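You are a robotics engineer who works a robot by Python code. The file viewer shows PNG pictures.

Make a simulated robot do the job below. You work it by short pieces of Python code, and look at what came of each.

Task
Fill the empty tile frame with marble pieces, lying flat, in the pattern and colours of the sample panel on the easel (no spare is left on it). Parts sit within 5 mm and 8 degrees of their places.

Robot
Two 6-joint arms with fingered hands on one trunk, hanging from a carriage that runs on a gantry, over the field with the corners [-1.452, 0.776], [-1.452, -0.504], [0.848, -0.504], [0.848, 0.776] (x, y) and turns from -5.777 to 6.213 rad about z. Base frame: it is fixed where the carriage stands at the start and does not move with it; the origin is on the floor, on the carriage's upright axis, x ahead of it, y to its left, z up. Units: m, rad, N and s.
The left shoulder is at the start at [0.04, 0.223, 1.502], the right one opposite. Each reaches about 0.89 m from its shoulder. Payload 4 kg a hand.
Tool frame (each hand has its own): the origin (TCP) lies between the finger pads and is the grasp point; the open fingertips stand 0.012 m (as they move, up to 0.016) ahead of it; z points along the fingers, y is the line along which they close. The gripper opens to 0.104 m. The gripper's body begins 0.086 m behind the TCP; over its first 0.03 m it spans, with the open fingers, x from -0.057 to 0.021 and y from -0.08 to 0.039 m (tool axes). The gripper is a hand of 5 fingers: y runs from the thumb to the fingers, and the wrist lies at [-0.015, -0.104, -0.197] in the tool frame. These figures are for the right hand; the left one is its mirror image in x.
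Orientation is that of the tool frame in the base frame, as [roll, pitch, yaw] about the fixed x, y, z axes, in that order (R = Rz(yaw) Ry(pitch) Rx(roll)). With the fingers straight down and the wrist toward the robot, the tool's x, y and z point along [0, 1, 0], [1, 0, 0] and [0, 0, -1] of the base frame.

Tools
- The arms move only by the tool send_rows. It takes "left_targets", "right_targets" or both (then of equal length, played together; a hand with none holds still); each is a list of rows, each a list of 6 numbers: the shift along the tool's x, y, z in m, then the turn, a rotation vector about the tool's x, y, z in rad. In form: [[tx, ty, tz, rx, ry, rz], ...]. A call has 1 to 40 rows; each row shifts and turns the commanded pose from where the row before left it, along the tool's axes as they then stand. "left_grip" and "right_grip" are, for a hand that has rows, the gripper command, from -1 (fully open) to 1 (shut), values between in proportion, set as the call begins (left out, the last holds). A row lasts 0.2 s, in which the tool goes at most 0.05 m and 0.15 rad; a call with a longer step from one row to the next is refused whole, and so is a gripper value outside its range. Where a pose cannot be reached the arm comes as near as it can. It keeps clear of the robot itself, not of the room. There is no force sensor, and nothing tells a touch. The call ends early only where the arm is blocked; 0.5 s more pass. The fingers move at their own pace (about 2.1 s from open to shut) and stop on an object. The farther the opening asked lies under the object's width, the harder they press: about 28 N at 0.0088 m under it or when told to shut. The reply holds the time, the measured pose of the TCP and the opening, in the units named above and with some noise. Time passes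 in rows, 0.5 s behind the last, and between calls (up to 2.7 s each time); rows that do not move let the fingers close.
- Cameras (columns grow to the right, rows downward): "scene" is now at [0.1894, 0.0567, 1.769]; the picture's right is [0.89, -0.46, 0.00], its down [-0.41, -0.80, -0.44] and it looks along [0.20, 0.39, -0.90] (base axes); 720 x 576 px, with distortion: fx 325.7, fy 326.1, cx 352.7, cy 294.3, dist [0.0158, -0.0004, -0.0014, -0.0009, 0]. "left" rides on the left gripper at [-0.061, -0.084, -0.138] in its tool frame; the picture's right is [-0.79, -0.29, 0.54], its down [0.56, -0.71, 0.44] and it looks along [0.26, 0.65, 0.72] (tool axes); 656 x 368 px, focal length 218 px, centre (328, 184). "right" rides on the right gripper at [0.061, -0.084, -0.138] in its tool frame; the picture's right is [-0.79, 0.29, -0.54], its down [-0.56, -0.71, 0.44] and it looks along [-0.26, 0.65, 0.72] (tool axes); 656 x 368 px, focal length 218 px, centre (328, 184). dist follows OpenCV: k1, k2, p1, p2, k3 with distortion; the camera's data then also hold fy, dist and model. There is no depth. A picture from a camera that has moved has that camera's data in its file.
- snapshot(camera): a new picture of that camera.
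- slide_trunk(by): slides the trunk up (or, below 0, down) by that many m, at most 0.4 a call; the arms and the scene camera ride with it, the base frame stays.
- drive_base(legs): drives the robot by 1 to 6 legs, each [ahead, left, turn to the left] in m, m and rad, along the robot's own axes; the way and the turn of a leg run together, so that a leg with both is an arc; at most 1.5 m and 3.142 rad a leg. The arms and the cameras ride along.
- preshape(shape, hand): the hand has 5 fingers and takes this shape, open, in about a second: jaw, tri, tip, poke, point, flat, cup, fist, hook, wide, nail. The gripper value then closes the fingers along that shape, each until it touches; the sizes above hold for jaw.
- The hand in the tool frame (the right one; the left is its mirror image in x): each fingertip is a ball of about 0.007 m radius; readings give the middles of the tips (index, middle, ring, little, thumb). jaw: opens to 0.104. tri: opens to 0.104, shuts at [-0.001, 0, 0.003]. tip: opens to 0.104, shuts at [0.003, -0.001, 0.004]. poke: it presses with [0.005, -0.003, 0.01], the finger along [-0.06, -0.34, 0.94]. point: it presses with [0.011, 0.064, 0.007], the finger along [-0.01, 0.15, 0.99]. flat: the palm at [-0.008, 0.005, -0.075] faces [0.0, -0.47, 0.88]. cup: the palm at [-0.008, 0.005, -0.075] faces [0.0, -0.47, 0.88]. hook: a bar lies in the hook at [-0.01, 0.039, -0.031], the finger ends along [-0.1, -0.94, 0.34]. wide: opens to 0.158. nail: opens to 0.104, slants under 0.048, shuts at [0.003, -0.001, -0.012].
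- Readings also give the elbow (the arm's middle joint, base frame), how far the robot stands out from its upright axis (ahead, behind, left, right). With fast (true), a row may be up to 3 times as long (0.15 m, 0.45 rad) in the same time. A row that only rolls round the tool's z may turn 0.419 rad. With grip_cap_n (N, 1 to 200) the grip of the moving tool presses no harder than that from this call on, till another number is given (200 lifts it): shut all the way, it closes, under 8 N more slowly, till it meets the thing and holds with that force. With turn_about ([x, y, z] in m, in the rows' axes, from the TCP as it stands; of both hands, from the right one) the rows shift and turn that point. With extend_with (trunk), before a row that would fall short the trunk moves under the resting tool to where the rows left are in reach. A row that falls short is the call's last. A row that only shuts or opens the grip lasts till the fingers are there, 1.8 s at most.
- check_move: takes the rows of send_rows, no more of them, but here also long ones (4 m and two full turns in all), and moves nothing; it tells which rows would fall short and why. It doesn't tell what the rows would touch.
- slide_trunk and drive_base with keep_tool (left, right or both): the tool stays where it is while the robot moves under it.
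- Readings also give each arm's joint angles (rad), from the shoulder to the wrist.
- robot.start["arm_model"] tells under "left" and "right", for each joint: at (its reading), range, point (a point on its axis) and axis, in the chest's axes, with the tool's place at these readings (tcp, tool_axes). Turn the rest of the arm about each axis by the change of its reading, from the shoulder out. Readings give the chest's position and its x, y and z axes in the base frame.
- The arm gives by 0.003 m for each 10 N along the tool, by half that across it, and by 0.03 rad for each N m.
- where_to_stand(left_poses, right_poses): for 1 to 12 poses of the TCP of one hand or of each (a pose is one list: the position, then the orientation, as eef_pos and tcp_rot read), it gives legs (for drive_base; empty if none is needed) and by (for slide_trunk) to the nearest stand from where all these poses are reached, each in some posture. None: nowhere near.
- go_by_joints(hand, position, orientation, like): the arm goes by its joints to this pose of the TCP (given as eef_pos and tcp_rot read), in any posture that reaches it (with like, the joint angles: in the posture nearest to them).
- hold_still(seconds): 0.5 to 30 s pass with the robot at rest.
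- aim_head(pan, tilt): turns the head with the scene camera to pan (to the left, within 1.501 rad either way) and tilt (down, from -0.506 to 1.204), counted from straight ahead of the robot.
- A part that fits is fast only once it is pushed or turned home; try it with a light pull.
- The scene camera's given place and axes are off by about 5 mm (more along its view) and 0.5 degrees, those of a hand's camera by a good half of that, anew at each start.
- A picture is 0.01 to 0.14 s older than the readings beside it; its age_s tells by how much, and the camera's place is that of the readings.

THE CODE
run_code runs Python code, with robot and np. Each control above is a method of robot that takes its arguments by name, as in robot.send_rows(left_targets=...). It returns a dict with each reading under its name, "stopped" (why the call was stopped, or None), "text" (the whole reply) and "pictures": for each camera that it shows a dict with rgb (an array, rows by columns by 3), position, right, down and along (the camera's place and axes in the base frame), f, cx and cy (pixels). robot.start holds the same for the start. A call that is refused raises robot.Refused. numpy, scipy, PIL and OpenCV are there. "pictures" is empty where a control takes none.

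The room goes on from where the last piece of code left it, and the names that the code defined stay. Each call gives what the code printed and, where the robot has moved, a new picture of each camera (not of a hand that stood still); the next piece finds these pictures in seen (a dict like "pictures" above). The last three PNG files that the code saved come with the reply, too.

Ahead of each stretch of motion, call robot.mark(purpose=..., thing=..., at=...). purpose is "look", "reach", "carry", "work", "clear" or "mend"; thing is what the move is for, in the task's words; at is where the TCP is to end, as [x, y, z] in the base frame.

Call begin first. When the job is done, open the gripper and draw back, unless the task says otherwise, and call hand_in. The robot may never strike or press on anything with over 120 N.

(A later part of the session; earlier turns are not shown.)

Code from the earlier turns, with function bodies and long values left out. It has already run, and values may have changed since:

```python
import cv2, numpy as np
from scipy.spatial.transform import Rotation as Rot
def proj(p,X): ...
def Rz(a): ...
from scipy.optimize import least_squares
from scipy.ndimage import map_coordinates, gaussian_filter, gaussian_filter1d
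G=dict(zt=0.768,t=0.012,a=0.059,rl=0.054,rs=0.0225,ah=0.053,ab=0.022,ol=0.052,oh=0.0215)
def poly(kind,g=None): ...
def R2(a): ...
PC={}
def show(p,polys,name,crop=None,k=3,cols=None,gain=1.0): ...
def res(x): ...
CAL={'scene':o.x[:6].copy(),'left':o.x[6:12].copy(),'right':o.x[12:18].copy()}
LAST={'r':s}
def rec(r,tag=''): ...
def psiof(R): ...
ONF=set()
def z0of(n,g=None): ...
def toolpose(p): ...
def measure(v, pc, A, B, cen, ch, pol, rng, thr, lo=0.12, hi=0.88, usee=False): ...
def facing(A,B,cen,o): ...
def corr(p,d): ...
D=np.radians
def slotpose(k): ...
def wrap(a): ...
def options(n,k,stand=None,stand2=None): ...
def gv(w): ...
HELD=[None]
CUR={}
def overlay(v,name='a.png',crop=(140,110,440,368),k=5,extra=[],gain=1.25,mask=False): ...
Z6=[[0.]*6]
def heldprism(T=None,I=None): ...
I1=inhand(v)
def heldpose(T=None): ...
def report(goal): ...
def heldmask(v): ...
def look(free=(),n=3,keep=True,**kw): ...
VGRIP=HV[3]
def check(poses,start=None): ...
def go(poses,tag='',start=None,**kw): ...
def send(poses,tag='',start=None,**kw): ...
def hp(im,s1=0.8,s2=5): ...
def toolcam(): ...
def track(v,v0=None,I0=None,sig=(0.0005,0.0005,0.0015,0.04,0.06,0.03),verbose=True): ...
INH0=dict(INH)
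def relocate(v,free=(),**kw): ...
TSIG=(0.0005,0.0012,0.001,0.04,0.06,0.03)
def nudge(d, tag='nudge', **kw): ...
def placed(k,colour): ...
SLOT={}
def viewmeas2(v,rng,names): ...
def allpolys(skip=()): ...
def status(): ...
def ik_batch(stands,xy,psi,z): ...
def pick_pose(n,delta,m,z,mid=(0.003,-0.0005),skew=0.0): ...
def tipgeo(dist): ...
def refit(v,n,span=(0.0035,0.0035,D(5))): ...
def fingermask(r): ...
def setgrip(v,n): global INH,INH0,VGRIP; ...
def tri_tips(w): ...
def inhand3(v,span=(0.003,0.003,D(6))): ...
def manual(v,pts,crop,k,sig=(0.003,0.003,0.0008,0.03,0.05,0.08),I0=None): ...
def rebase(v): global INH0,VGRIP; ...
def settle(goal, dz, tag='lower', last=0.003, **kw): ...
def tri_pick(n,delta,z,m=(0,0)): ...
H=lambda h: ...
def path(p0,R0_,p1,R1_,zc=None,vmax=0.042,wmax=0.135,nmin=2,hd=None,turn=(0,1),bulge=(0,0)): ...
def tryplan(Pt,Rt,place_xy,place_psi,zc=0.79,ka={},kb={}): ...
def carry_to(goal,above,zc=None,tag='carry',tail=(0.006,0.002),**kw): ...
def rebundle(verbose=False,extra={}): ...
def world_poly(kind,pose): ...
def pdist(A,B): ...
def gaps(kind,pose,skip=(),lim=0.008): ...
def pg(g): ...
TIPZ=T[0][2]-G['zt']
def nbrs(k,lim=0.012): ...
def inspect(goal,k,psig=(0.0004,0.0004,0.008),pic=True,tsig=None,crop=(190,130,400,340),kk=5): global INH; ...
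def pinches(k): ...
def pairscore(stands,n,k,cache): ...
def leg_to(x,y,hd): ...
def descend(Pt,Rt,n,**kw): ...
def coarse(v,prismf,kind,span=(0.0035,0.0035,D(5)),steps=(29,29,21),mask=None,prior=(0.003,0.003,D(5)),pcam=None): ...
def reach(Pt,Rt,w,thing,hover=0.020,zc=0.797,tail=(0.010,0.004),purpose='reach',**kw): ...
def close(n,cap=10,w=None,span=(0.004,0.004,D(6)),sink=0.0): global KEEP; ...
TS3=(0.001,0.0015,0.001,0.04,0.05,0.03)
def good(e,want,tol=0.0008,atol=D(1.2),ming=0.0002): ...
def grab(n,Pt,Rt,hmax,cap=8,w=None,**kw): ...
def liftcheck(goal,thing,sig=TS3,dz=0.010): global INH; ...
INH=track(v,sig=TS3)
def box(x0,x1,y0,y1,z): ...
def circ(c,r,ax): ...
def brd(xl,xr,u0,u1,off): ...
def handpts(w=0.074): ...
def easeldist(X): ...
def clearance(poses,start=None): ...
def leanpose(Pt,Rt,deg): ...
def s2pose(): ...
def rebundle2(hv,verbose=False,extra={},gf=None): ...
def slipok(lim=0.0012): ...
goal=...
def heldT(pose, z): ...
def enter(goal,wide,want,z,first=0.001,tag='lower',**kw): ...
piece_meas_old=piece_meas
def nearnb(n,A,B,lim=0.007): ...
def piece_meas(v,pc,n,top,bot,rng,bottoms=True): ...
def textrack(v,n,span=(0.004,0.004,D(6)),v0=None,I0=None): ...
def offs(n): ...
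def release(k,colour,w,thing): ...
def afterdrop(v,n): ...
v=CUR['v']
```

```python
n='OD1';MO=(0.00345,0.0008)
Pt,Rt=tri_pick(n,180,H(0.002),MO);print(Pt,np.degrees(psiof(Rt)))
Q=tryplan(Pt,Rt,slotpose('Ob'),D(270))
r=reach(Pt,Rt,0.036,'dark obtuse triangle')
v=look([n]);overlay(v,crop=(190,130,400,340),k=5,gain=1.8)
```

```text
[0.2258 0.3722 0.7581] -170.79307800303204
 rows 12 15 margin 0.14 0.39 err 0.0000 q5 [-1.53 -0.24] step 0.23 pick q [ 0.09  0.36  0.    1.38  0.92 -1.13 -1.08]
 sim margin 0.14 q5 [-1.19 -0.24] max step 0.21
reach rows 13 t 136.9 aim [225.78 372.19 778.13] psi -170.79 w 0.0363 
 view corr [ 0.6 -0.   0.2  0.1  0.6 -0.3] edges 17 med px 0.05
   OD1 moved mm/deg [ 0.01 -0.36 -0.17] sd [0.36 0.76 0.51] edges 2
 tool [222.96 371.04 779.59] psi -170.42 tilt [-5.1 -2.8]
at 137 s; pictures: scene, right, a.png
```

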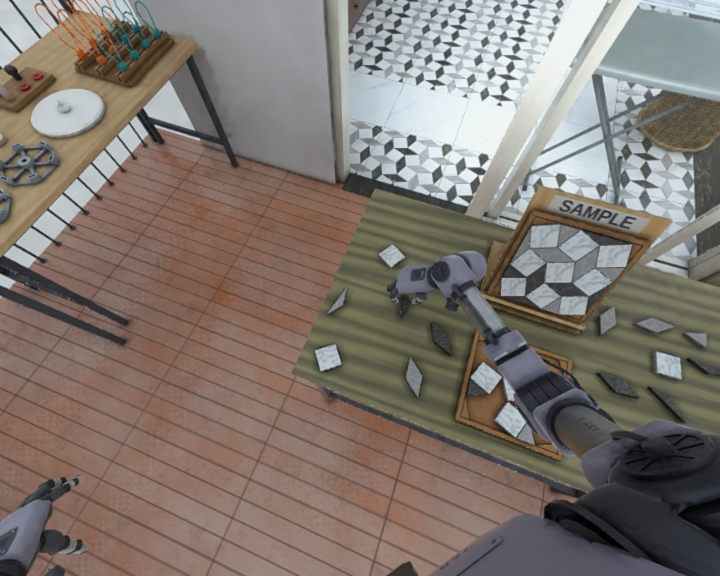

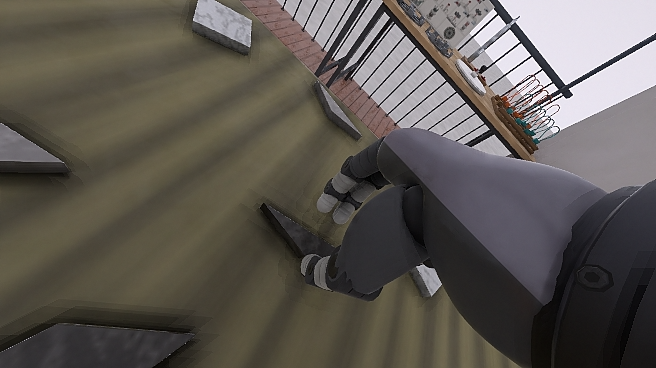

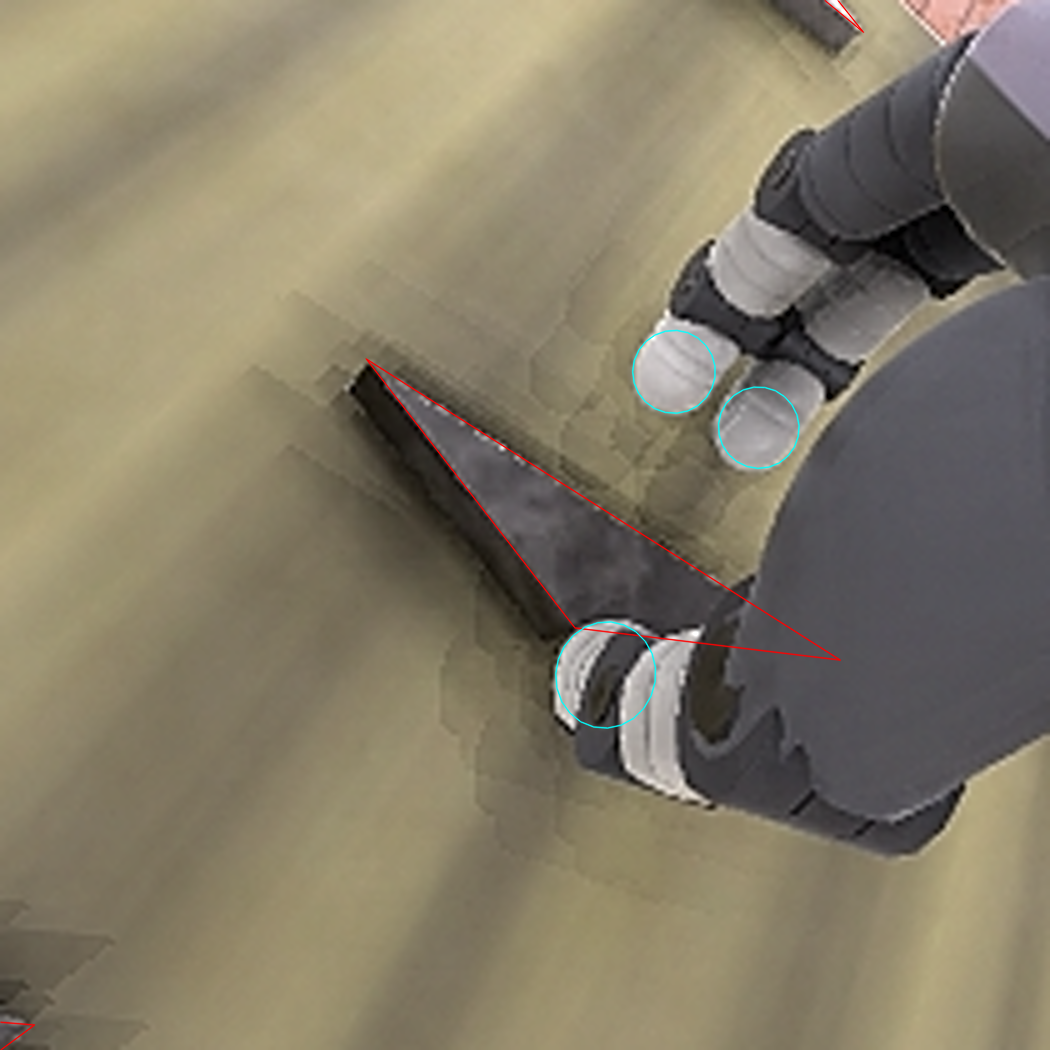

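```python
Pt,Rt=tri_pick(n,180,H(0.002),MO)
v=descend(Pt,Rt,n)
def tipsin(n):
    P,R=CUR['T'];T=np.array(LAST['r']['right_fingertips'])[[0,1,4]]@R.T+P
    return np.round(np.c_[(T[:,:2]-PC[n][:2])@R2(PC[n][2]),T[:,2]-z0of(n)]*1000,1)
print('tips in piece axes',tipsin(n).tolist());overlay(v,crop=(220,150,380,310),k=7,gain=2.0)
```

```text
down rows 3 t 138.0 aim [225.8  371.82 758.13] psi -170.97 w 0.0363 
 view corr [-0.2 -0.2 -0.9  1.5 -0.2 -0.3] edges 13 med px 0.06
   OD1 moved mm/deg [-0.06 -0.03  0.  ] sd [0.24 0.28 0.25] edges 2
 tool [226.17 371.76 757.36] psi -170.98 tilt [3.4 0.2]
 off aim [ 0.37 -0.06 -0.77] tips over table 1.2
tips in piece axes [[-21.9, -7.6, 9.0], [-22.1, 10.8, 9.1], [29.1, -0.6, 9.9]]
at 138 s; pictures: scene, right, a.png
```

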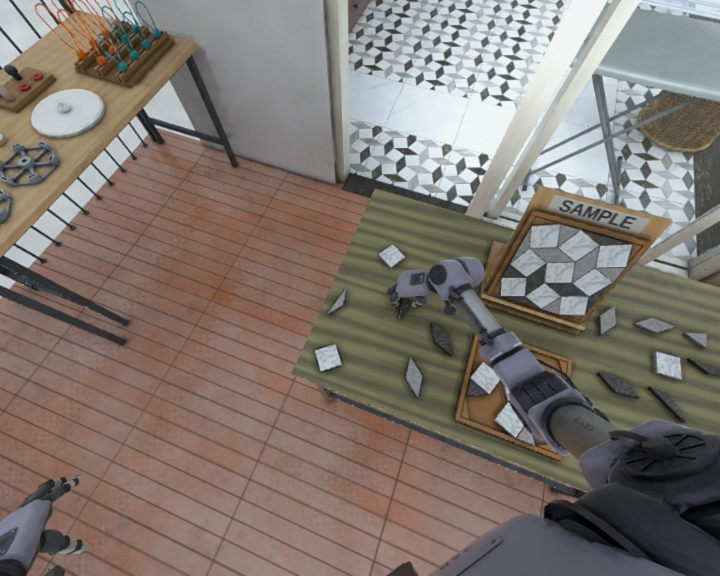

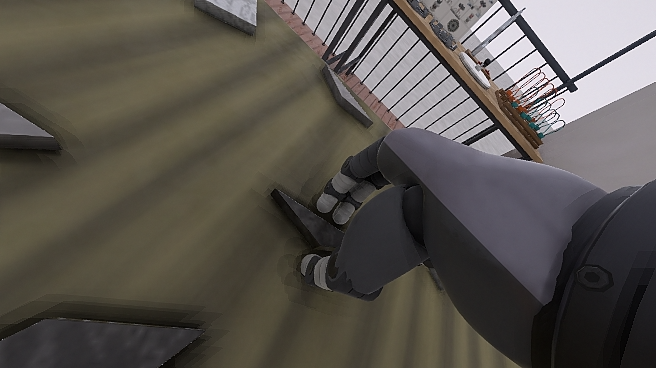

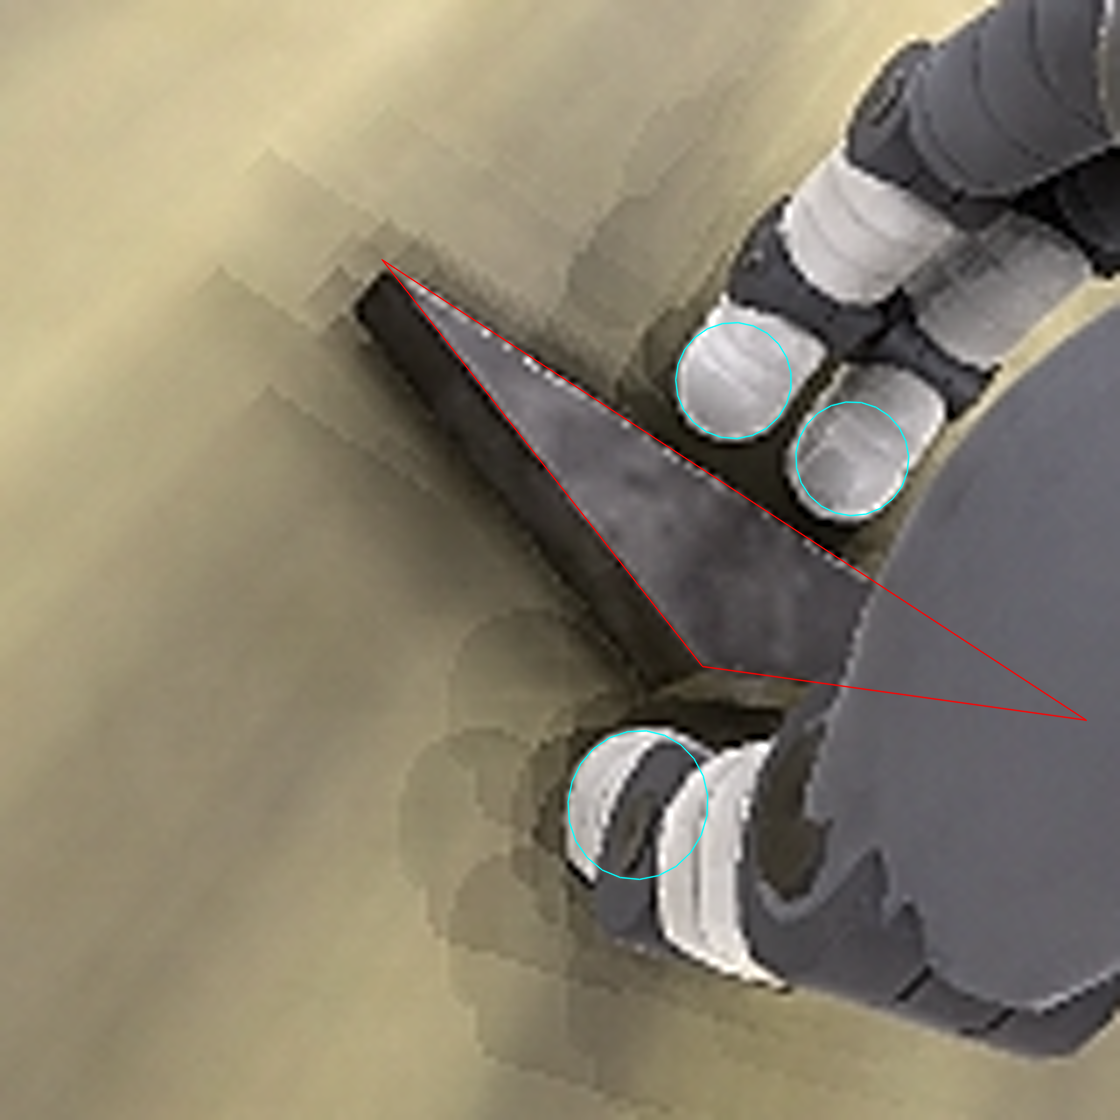

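```python
def close(n,cap=10,w=None,span=(0.004,0.004,D(6)),sink=0.0,shift=None):
    global KEEP
    KEEP=PC[n].copy();rows=Z6
    if sink: r=rec(robot.send_rows(right_targets=[[0,0,float(sink),0,0,0]]),'sink')
    if shift is not None: rows=[[*map(float,shift),0,0,0]]+[[0.0]*6]*5
    r=rec(robot.send_rows(right_targets=rows,right_grip=1.0 if w is None else gv(w),grip_cap_n=cap),'close');print('close',r['clock'],r['right_grip_width'],np.array(r['right_fingertips'])[[0,1,4]].tolist())
    v=look(skip=[n]);v['bad']=[n];refit(v,n,span);setgrip(v,n);CUR['T']=toolpose(v['p']);print(' pushed by',np.round((PC[n]-KEEP)*[1e3,1e3,57.3],2),'tips',tipsin(n).tolist());PC[n]=KEEP
    return v
v=close(n,cap=6,w=0.012,shift=(-0.0005,0,-0.0007));overlay(v,crop=(220,150,380,310),k=7,gain=2.0,extra=heldprism())
```

```text
close 139.7 0.0174 [[0.0074, 0.0162, 0.0039], [-0.0102, 0.0149, 0.0035], [0.0002, -0.0151, 0.0024]]
 view corr [ 0.2 -0.4  0.2  0.4  0.3  0.1] edges 11 med px 0.06
 tool [225.87 372.71 758.51] psi -171.00 tilt [2.9 0.4]
  coarse OD1 [ 0.   -1.14 -6.  ] score 5.4 3
 view corr [ 0.2 -0.5  0.2  0.4  0.3  0. ] edges 13 med px 0.06
   OD1 moved mm/deg [ 0.04  0.25 -0.9 ] sd [0.45 0.63 0.6 ] edges 2
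 in hand [2.27 3.41 2.04] yaw -83.13
 pushed by [ 0.04 -0.89 -6.9 ] tips [[-12.1, -6.6, 10.1], [-12.9, 11.0, 10.5], [18.1, 4.3, 11.7]]
at 140 s; pictures: scene, right, a.png
```

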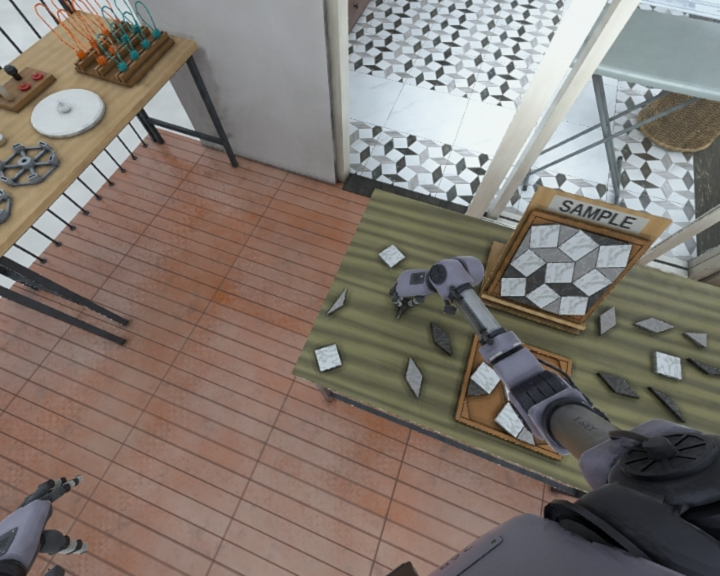

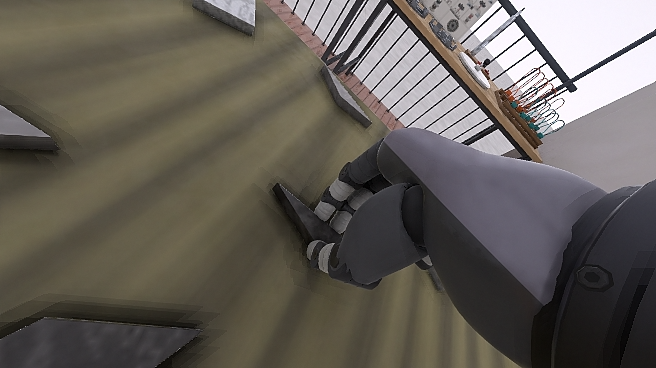

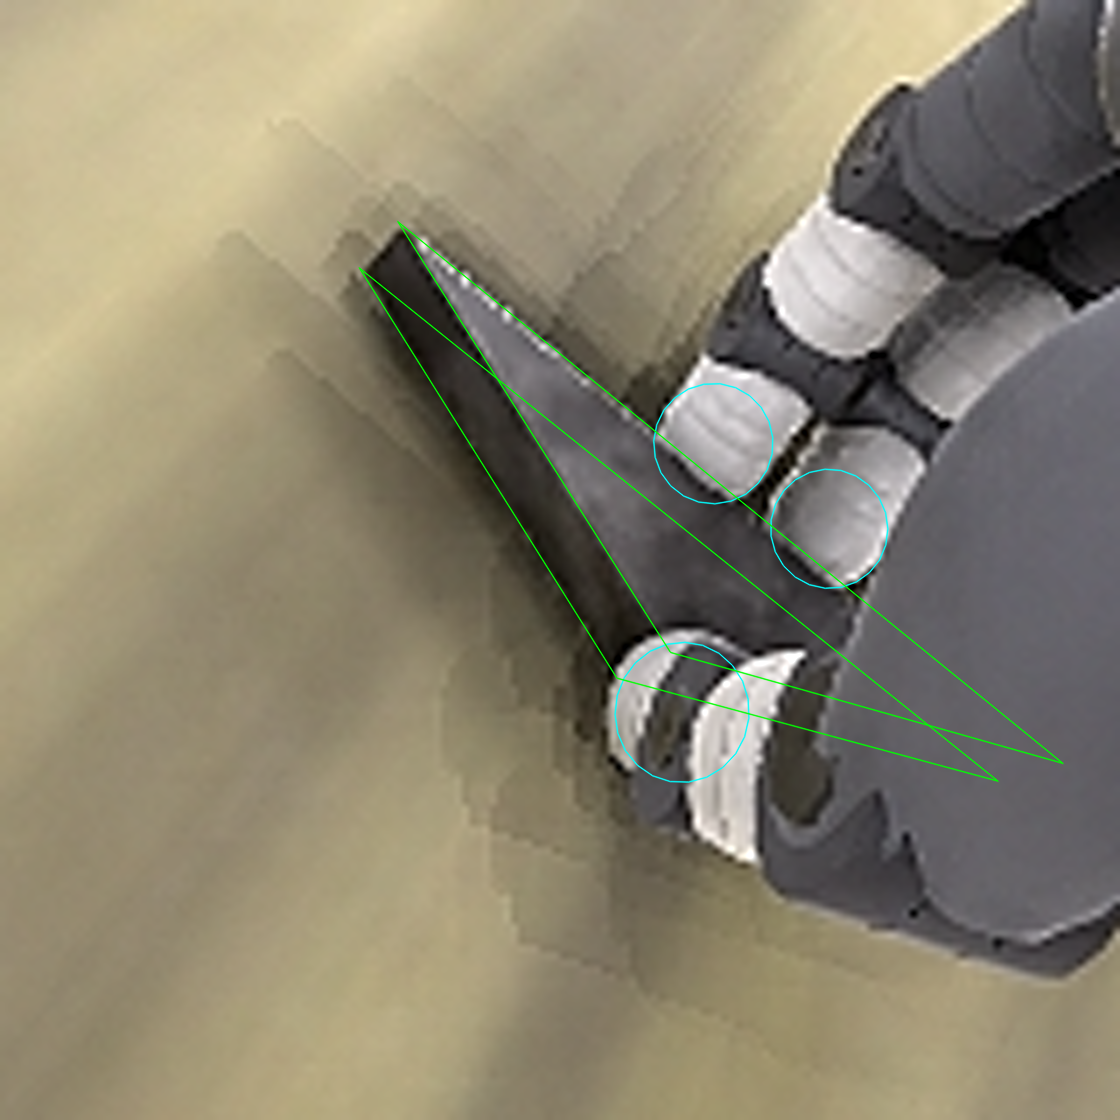

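```python
goal=slotpose('Ob')
v=liftcheck(goal,'dark obtuse triangle',sig=TS3,dz=0.007)
r=rec(robot.hold_still(seconds=1.5),'hold');print(r['right_grip_width'],np.array(r['right_fingertips'])[[0,1,4]].tolist())
v=look();INH=track(v,sig=TS3);print(heldpose());overlay(v,crop=(220,150,380,310),k=7,gain=2.0,extra=heldprism())
```

```text
lift rows 2 t 140.5 aim [225.85 372.71 765.51] psi -170.99 w 0.0174 
[[0.0074, 0.0162, 0.0039], [-0.0103, 0.0153, 0.0022], [0.0002, -0.0151, 0.0024]]
 view corr [ 0.  -0.6  1.1 -0.3  0.1  1.7] edges 12 med px 0.11
 tool [227.37 373.21 765.32] psi -170.98 tilt [6.1 2.4]
 slip [ 0.12 -0.41 -0.14  0.73 -0.92 -0.62] sd [0.26 0.38 0.62 1.61 1.27 0.79] rms 0.30 n 506 px shift [-0.37  0.5 ]
0.0171 [[0.0074, 0.0162, 0.0039], [-0.0102, 0.0149, 0.0036], [0.0002, -0.0151, 0.0024]]
 view corr [ 0.  -0.6  1.1 -0.3  0.1  1.9] edges 12 med px 0.07
 tool [227.1  372.93 765.17] psi -171.00 tilt [5.5 1.8]
 slip [-0.11 -0.52 -0.11  0.41 -0.51 -1.49] sd [0.26 0.38 0.62 1.6  1.24 0.76] rms 0.31 n 506 px shift [-0.22  0.91]
(array([0.2246, 0.3704, 0.0633]), np.float64(0.7512131827235184), array([-0.0082, -0.0113]))
at 142 s; pictures: scene, right, a.png
```

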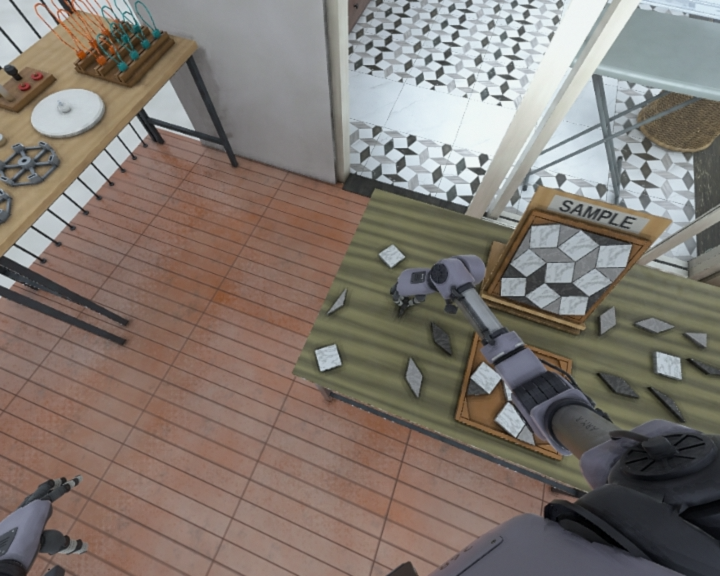

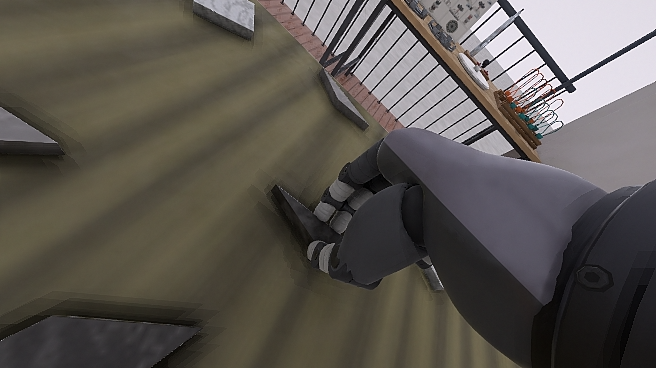

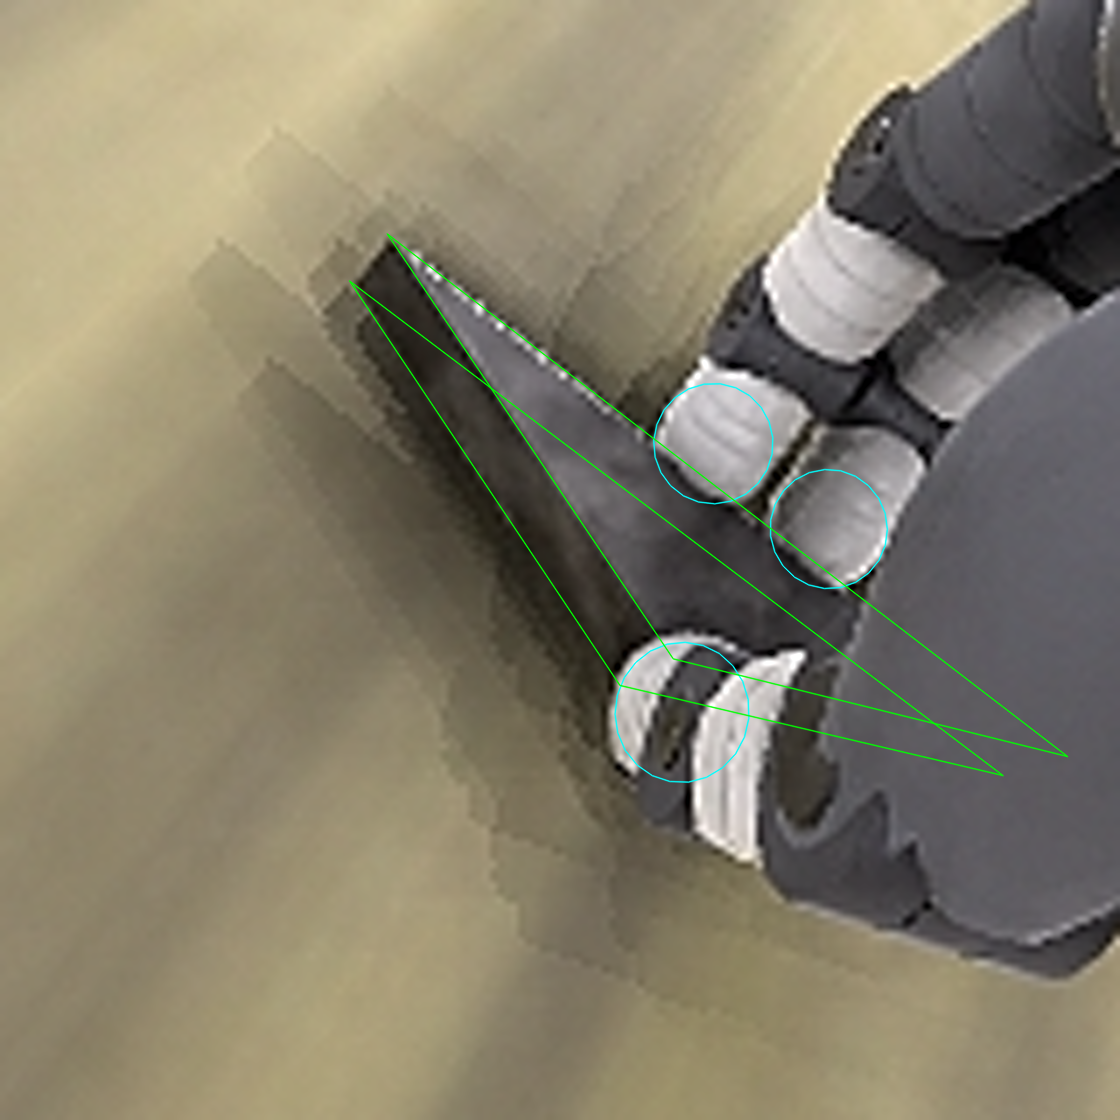

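```python
r=carry_to(goal+[-0.002,-0.0005,0],0.0160)
v,e=inspect(goal,'Ob',tsig=TS3,crop=(200,140,400,340));status()
```

```text
sim margin 0.38 q5 [-1.63 -1.15] max step 0.11
carry rows 16 t 145.6 aim [518.91 134.99 782.07] psi -84.63 w 0.0158 
 view corr [ 0.3  0.   0.5 -0.4  1.1  0.8] edges 22 med px 0.07
   AG_Ab moved mm/deg [ 0.25 -0.03  0.03] sd [0.15 0.12 0.21] edges 3
   SW_BM moved mm/deg [0.18 0.1  0.02] sd [0.11 0.09 0.15] edges 4
 tool [516.28 134.49 780.56] psi -84.65 tilt [ 6.9 -1.6]
 slip [ 0.24 -1.07  0.16 -0.92  0.95  0.3 ] sd [0.32 0.47 0.76 1.91 1.78 1.05] rms 0.37 n 459 px shift [-0.7  0.9]
 held piece off goal mm/deg [-4.33 -0.41 -1.83] above floor 14.2 tilt deg [-1.44  1.09]
 gaps {'BM': 3.7, 'rim': -0.5, 'fill': 1.5} tips over rim 10.7
   SW_C [ 0.55 -0.07 -0.29]
   AG_Ab [ 1.47 -1.3  -0.05]
   SW_BM [ 1.   -1.21 -0.45]
   AG_At [ 1.14 -1.4  -0.42]
   AD_Al [ 1.22 -0.09  1.47]
   SW_TM [ 0.01 -1.63  0.84]
   SW_ML [ 0.39 -0.71 -0.1 ]
at 146 s; pictures: scene, right, a.png
```

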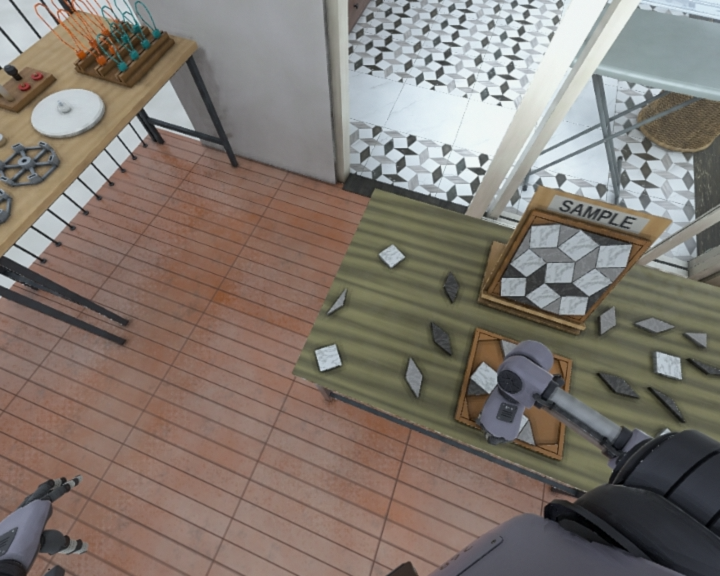

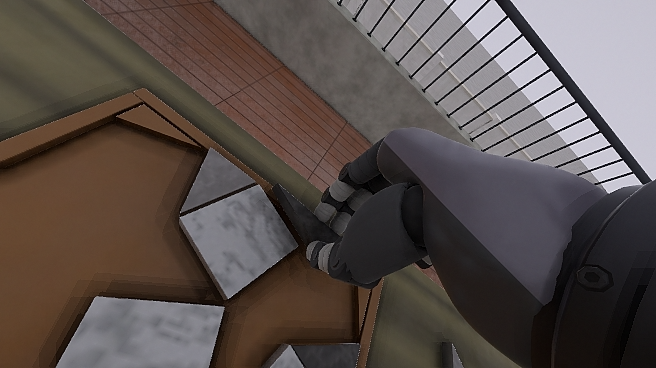

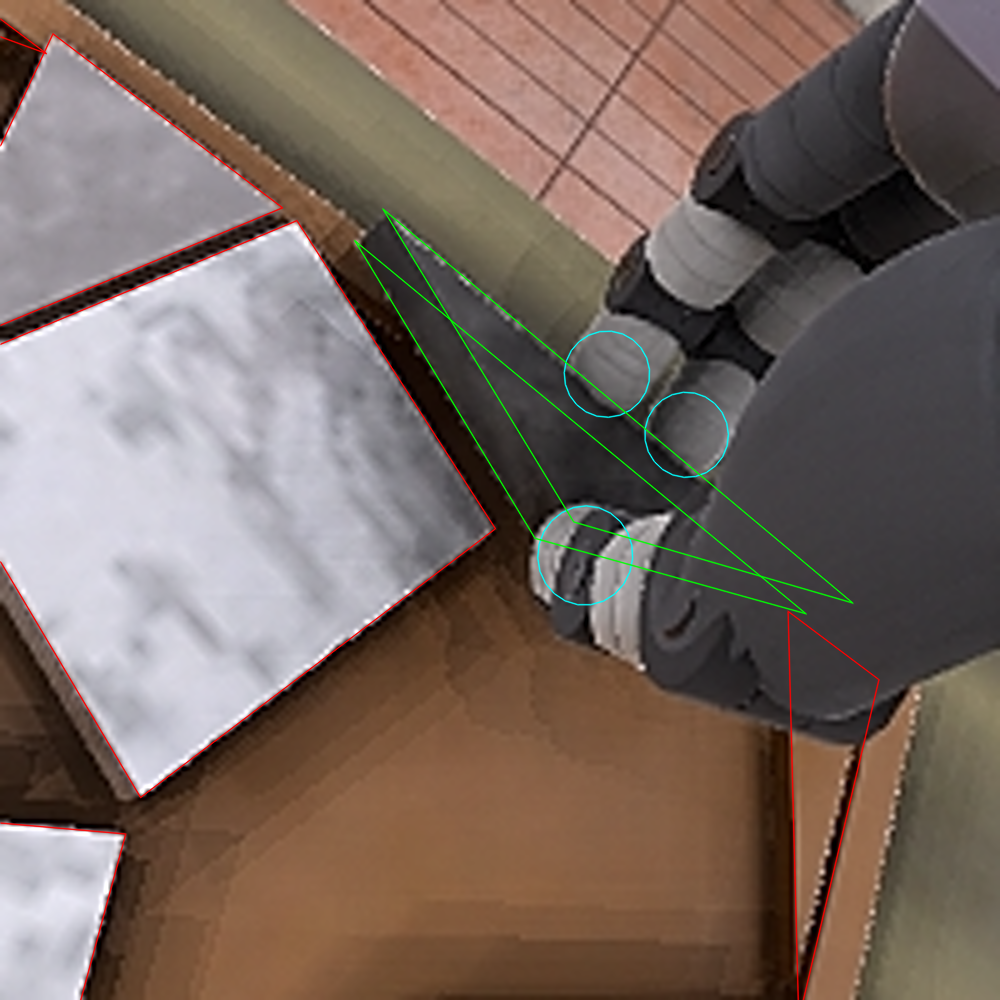

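```python
v=look(n=10,keep=False)
def gshow(v,name,crop,k,lo=15,hi=110,extra=[]):
    pc=corr(v['p'],CAL['right']);q=dict(pc);q['rgb']=np.clip((np.asarray(pc['rgb'],np.float32)-lo)/(hi-lo),0,1)**0.75*255
    show(q,extra,name,crop,k,[(0,255,0)]*len(extra),1.0)
CR=(255,170,355,270)
gshow(v,'b.png',CR,10,10,90);gshow(VGRIP,'c.png',CR,10,10,100,extra=heldprism(toolpose(VGRIP['p']),INH0))
print(np.array(LAST['r']['right_fingertips'])[[0,1,4]].tolist())
```

```text
view corr [ 0.3  0.   0.5 -0.5  0.9  0.8] edges 22 med px 0.07
 tool [516.29 134.48 780.55] psi -84.64 tilt [ 7.  -1.4]
[[0.0072, 0.015, 0.0043], [-0.0102, 0.0139, 0.0047], [0.0002, -0.0143, 0.0035]]
at 146 s; pictures: b.png, c.png
```

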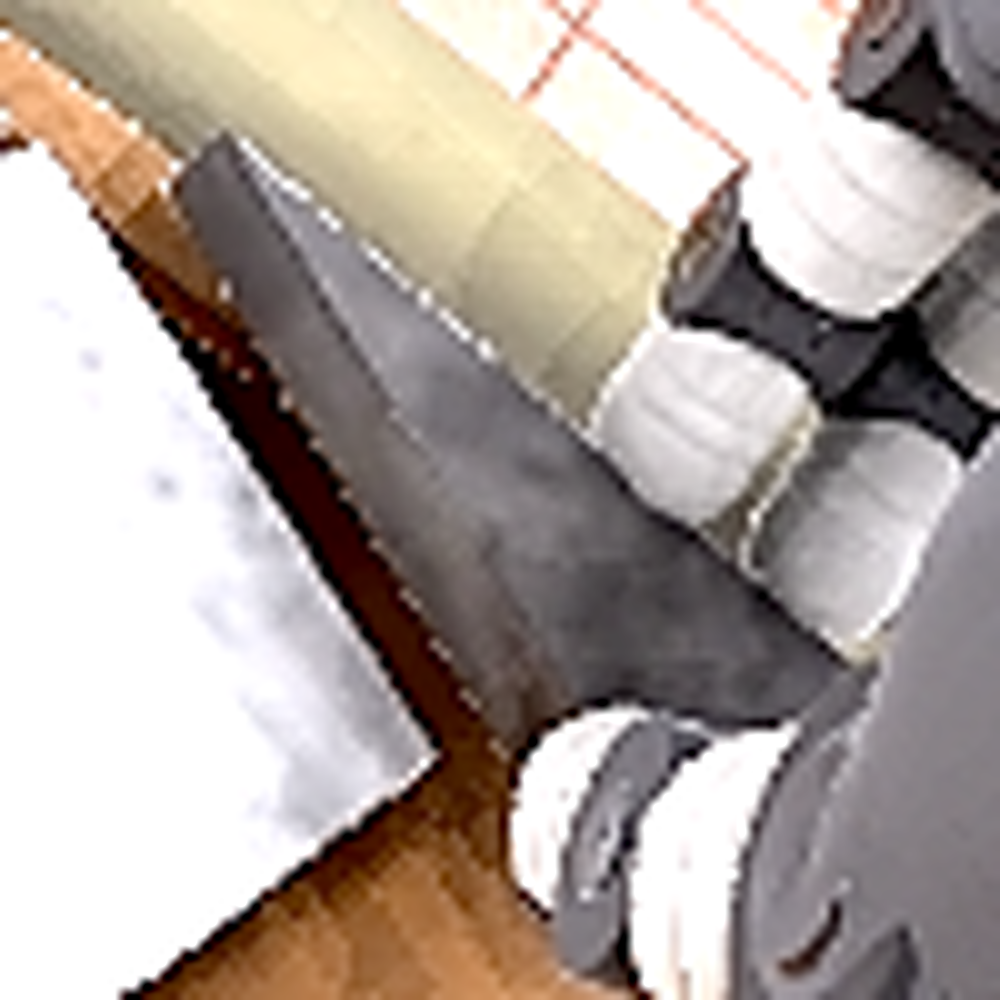

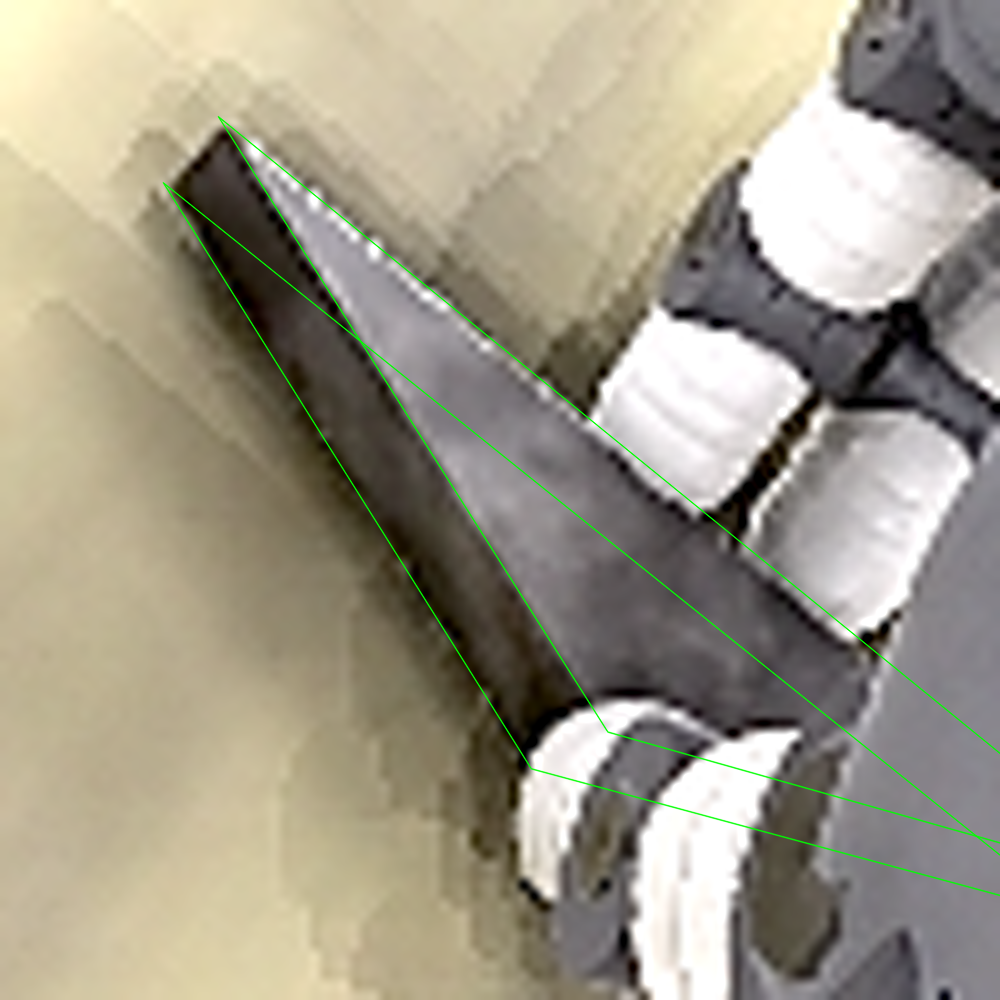

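```python
pts=[('t',1,300,186),('t',1,500,352),('t',1,800,620),('t',2,300,257),('t',2,560,690),('b',2,228,297),('b',2,500,757)]
J=manual(v,pts,CR,10,sig=(0.0015,0.0015,0.0005,0.02,0.02,0.05))
gshow(v,'b.png',CR,10,10,90,extra=heldprism(toolpose(v['p']),J))
I1=INH;INH=J;report(goal);print(pg(gaps('O',heldpose()[0])));INH=I1;report(goal)
```

```text
Traceback (most recent call last):
  File "code112", line 2, in <module>
    J=manual(v,pts,CR,10,sig=(0.0015,0.0015,0.0005,0.02,0.02,0.05))
  File "code46", line 3, in manual
    pc=toolcam();I0=I0 or INH0;sig=np.array(sig);N=und(pc,np.array([[up(u,w_,k,*crop[:2])] for _,_,u,w_ in pts]));T=(np.zeros(3),np.eye(3))
                                                                     ~~^^^^^^^^^^^^^^^^^^
TypeError: 'numpy.ndarray' object is not callable
at 146 s; pictures: none, as the robot has not moved
```

```python
def up(u,w_,k,x0,y0): return ((u+0.5)/k-0.5+x0,(w_+0.5)/k-0.5+y0)
J=manual(v,pts,CR,10,sig=(0.0015,0.0015,0.0005,0.02,0.02,0.05))
gshow(v,'b.png',CR,10,10,90,extra=heldprism(toolpose(v['p']),J))
I1=INH;INH=J;report(goal);print(pg(gaps('O',heldpose()[0])));INH=I1;report(goal)
```

```text
manual [ 0.8  -1.37  0.11  0.35  0.46  1.66] sd [0.49 0.42 0.49 0.9  1.01 0.74] res [-0.1  0.4 -0.3  0.1 -0.1  0.1 -0. ]
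 held piece off goal mm/deg [-3.79 -0.08 -3.17] above floor 14.3 tilt deg [-0.84 -0.14]
{'BM': 3.2, 'rim': -1.4, 'fill': 2.5}
 held piece off goal mm/deg [-4.33 -0.43 -1.82] above floor 14.2 tilt deg [-1.44  1.08]
at 146 s; pictures: b.png
```

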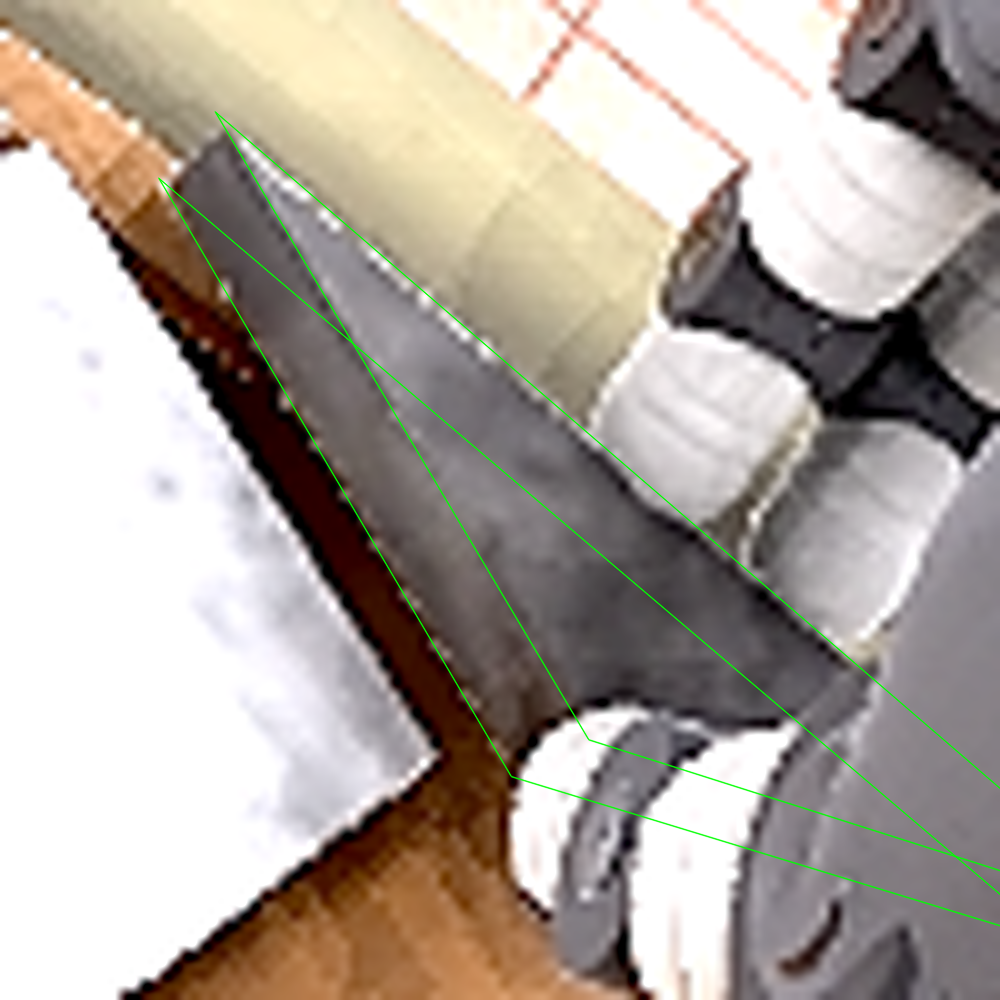

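```python
def mixI(A,B,f): 
    return dict(p=A['p']+(B['p']-A['p'])*f,R=Rot.from_rotvec(Rot.from_matrix(B['R']@A['R'].T).as_rotvec()*f).as_matrix()@A['R'])
INH=mixI(I1,J,0.75);rebase(v)
def mmg(goal,a): return goal+np.array(list(a)+[0]*(3-len(a)))*[1e-3,1e-3,D(1)]
def zfor(above): return CUR['T'][0][2]+(G['Ff']+above-heldpose()[1])
zr=G['Fz']+TIPZ
r=go([heldT(mmg(goal,(-3.0,-0.6)),zfor(0.0135)),heldT(mmg(goal,(-2.8,-0.3)),zfor(0.009)),heldT(mmg(goal,(-1.8,0.4)),zfor(0.0078)),heldT(mmg(goal,(-1.2,0.1)),zr+0.0005)],'lower')
def inspect(goal,k,psig=(0.0004,0.0004,0.008),pic=True,tsig=None,crop=(190,130,400,340),kk=5,n=3,lohi=None):
    global INH
    v=look(nbrs(k),n=n,rngs=(2.5,1.2),psig=psig);INH=track(v,sig=tsig or TSIG);e=report(goal);print(' gaps',pg(gaps(HELD[0][0],heldpose()[0])),'tips over rim %.1f'%((CUR['T'][0][2]-TIPZ-G['Fz'])*1000))
    if pic and lohi: gshow(v,'a.png',crop,kk,*lohi,extra=list(heldprism()))
    elif pic:overlay(v,crop=crop,k=kk,extra=heldprism(),gain=1.5)
    return v,e
v,e=inspect(goal,'Ob',tsig=TS3,crop=CR,kk=10,n=8,lohi=(10,90));print(LAST['r']['right_grip_width'])
```

```text
lower rows 4 t 146.7 aim [518.93 134.59 770.37] psi -81.82 w 0.0158 
 view corr [-1.4 -0.8  0.3 -0.6 -0.8  0.6] edges 13 med px 0.04
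   AG_Ab moved mm/deg [ 0.03 -0.05  0.01] sd [0.17 0.12 0.21] edges 3
   SW_BM moved mm/deg [-0.01 -0.05 -0.03] sd [0.13 0.11 0.17] edges 3
 tool [519.72 134.05 771.34] psi -81.86 tilt [ 5.6 -1.6]
 slip [ 0.07  0.15  0.33  0.32 -0.33  0.51] sd [0.24 0.38 0.63 1.59 1.3  0.8 ] rms 0.21 n 489 px shift [-0.2  -0.15]
 held piece off goal mm/deg [-0.32 -0.58 -0.55] above floor 4.7 tilt deg [-0.54 -0.12]
 gaps {'BM': 2.0, 'rim': 0.4, 'fill': 4.8} tips over rim 1.5
0.0158
at 147 s; pictures: scene, right, a.png
```

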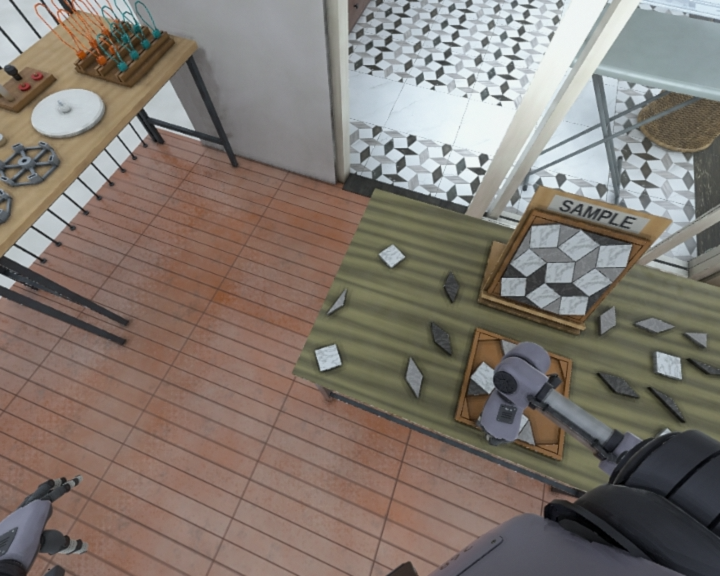

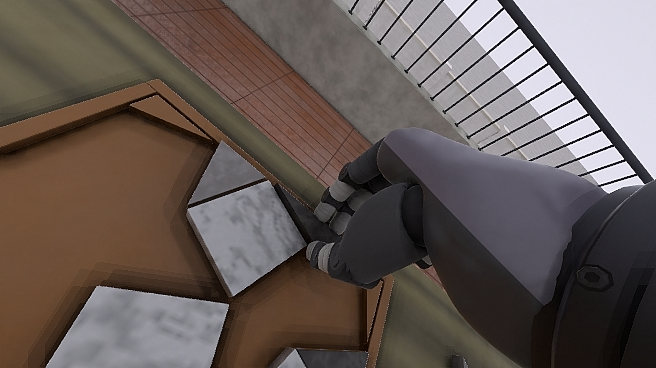

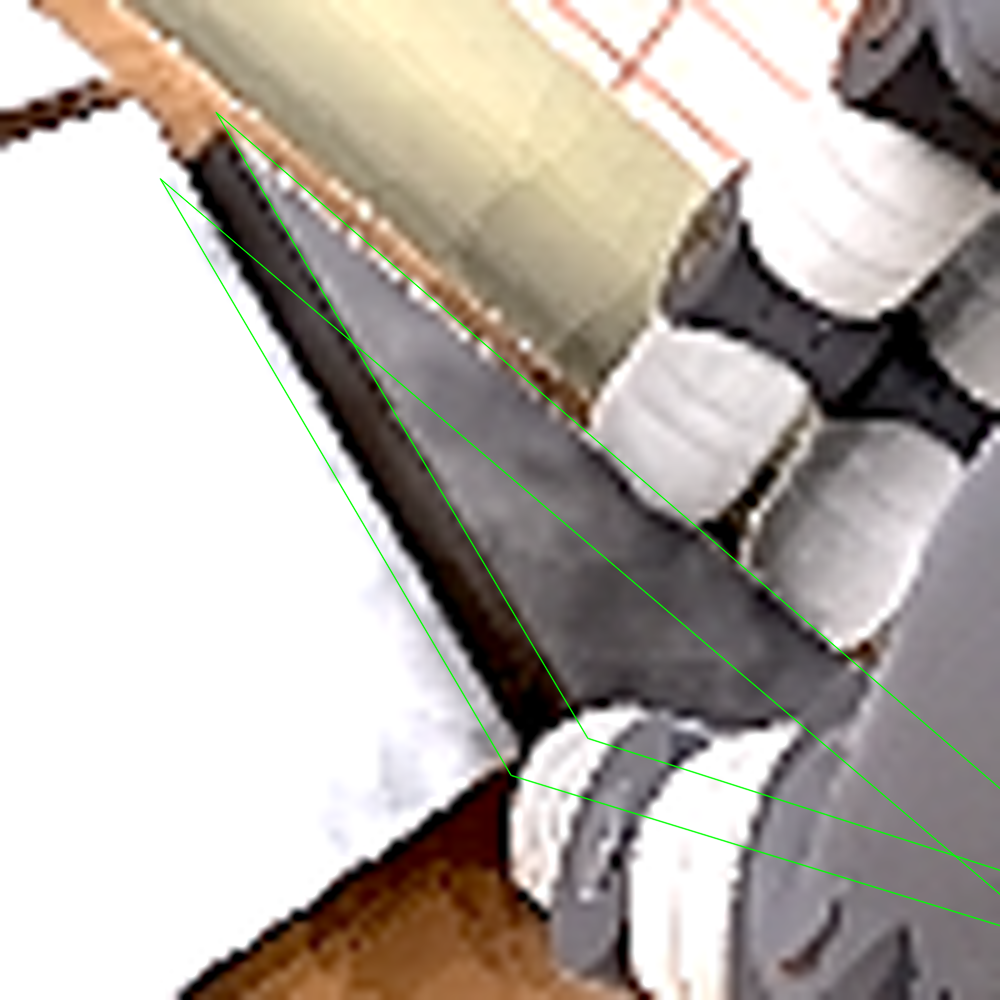

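```python
v=release('Ob','D',0.029,'dark obtuse triangle');gshow(v,'a.png',(235,150,385,300),7,10,110,extra=allpolys())
```

```text
open 148.3 0.0293 [[0.0069, 0.0213, 0.0044], [-0.0099, 0.022, 0.0041], [-0.0001, -0.0222, 0.0034]]
 view corr [-1.5 -0.7  0.2 -0.4 -0.6  0.6] edges 17 med px 0.05
 tool [520.32 134.52 771.52] psi -81.86 tilt [ 6.7 -1.2]
  veining OD_Ob [1.34 0.41 0.65] rms 0.37 n 316
  by veining [ 1.02 -0.16  0.1 ]
 view corr [-1.5 -0.6  0.3  0.4 -0.8  0.5] edges 13 med px 0.05
   OD_Ob moved mm/deg [ 0.    0.01 -0.13] sd [0.4  0.2  0.37] edges 1
   SW_BM moved mm/deg [-0.01 -0.03  0.06] sd [0.14 0.1  0.18] edges 3
   SW_C [ 0.55 -0.07 -0.29]
   AG_Ab [ 1.5  -1.35 -0.05]
   SW_BM [ 0.98 -1.29 -0.42]
   AG_At [ 1.14 -1.4  -0.42]
   AD_Al [ 1.22 -0.09  1.47]
   SW_TM [ 0.01 -1.63  0.84]
   SW_ML [ 0.39 -0.71 -0.1 ]
   OD_Ob [ 1.02 -0.16 -0.03]
 gaps {'Ab': 6.9, 'BM': 0.6, 'rim': 1.3, 'fill': 6.2}
at 148 s; pictures: scene, right, a.png
```

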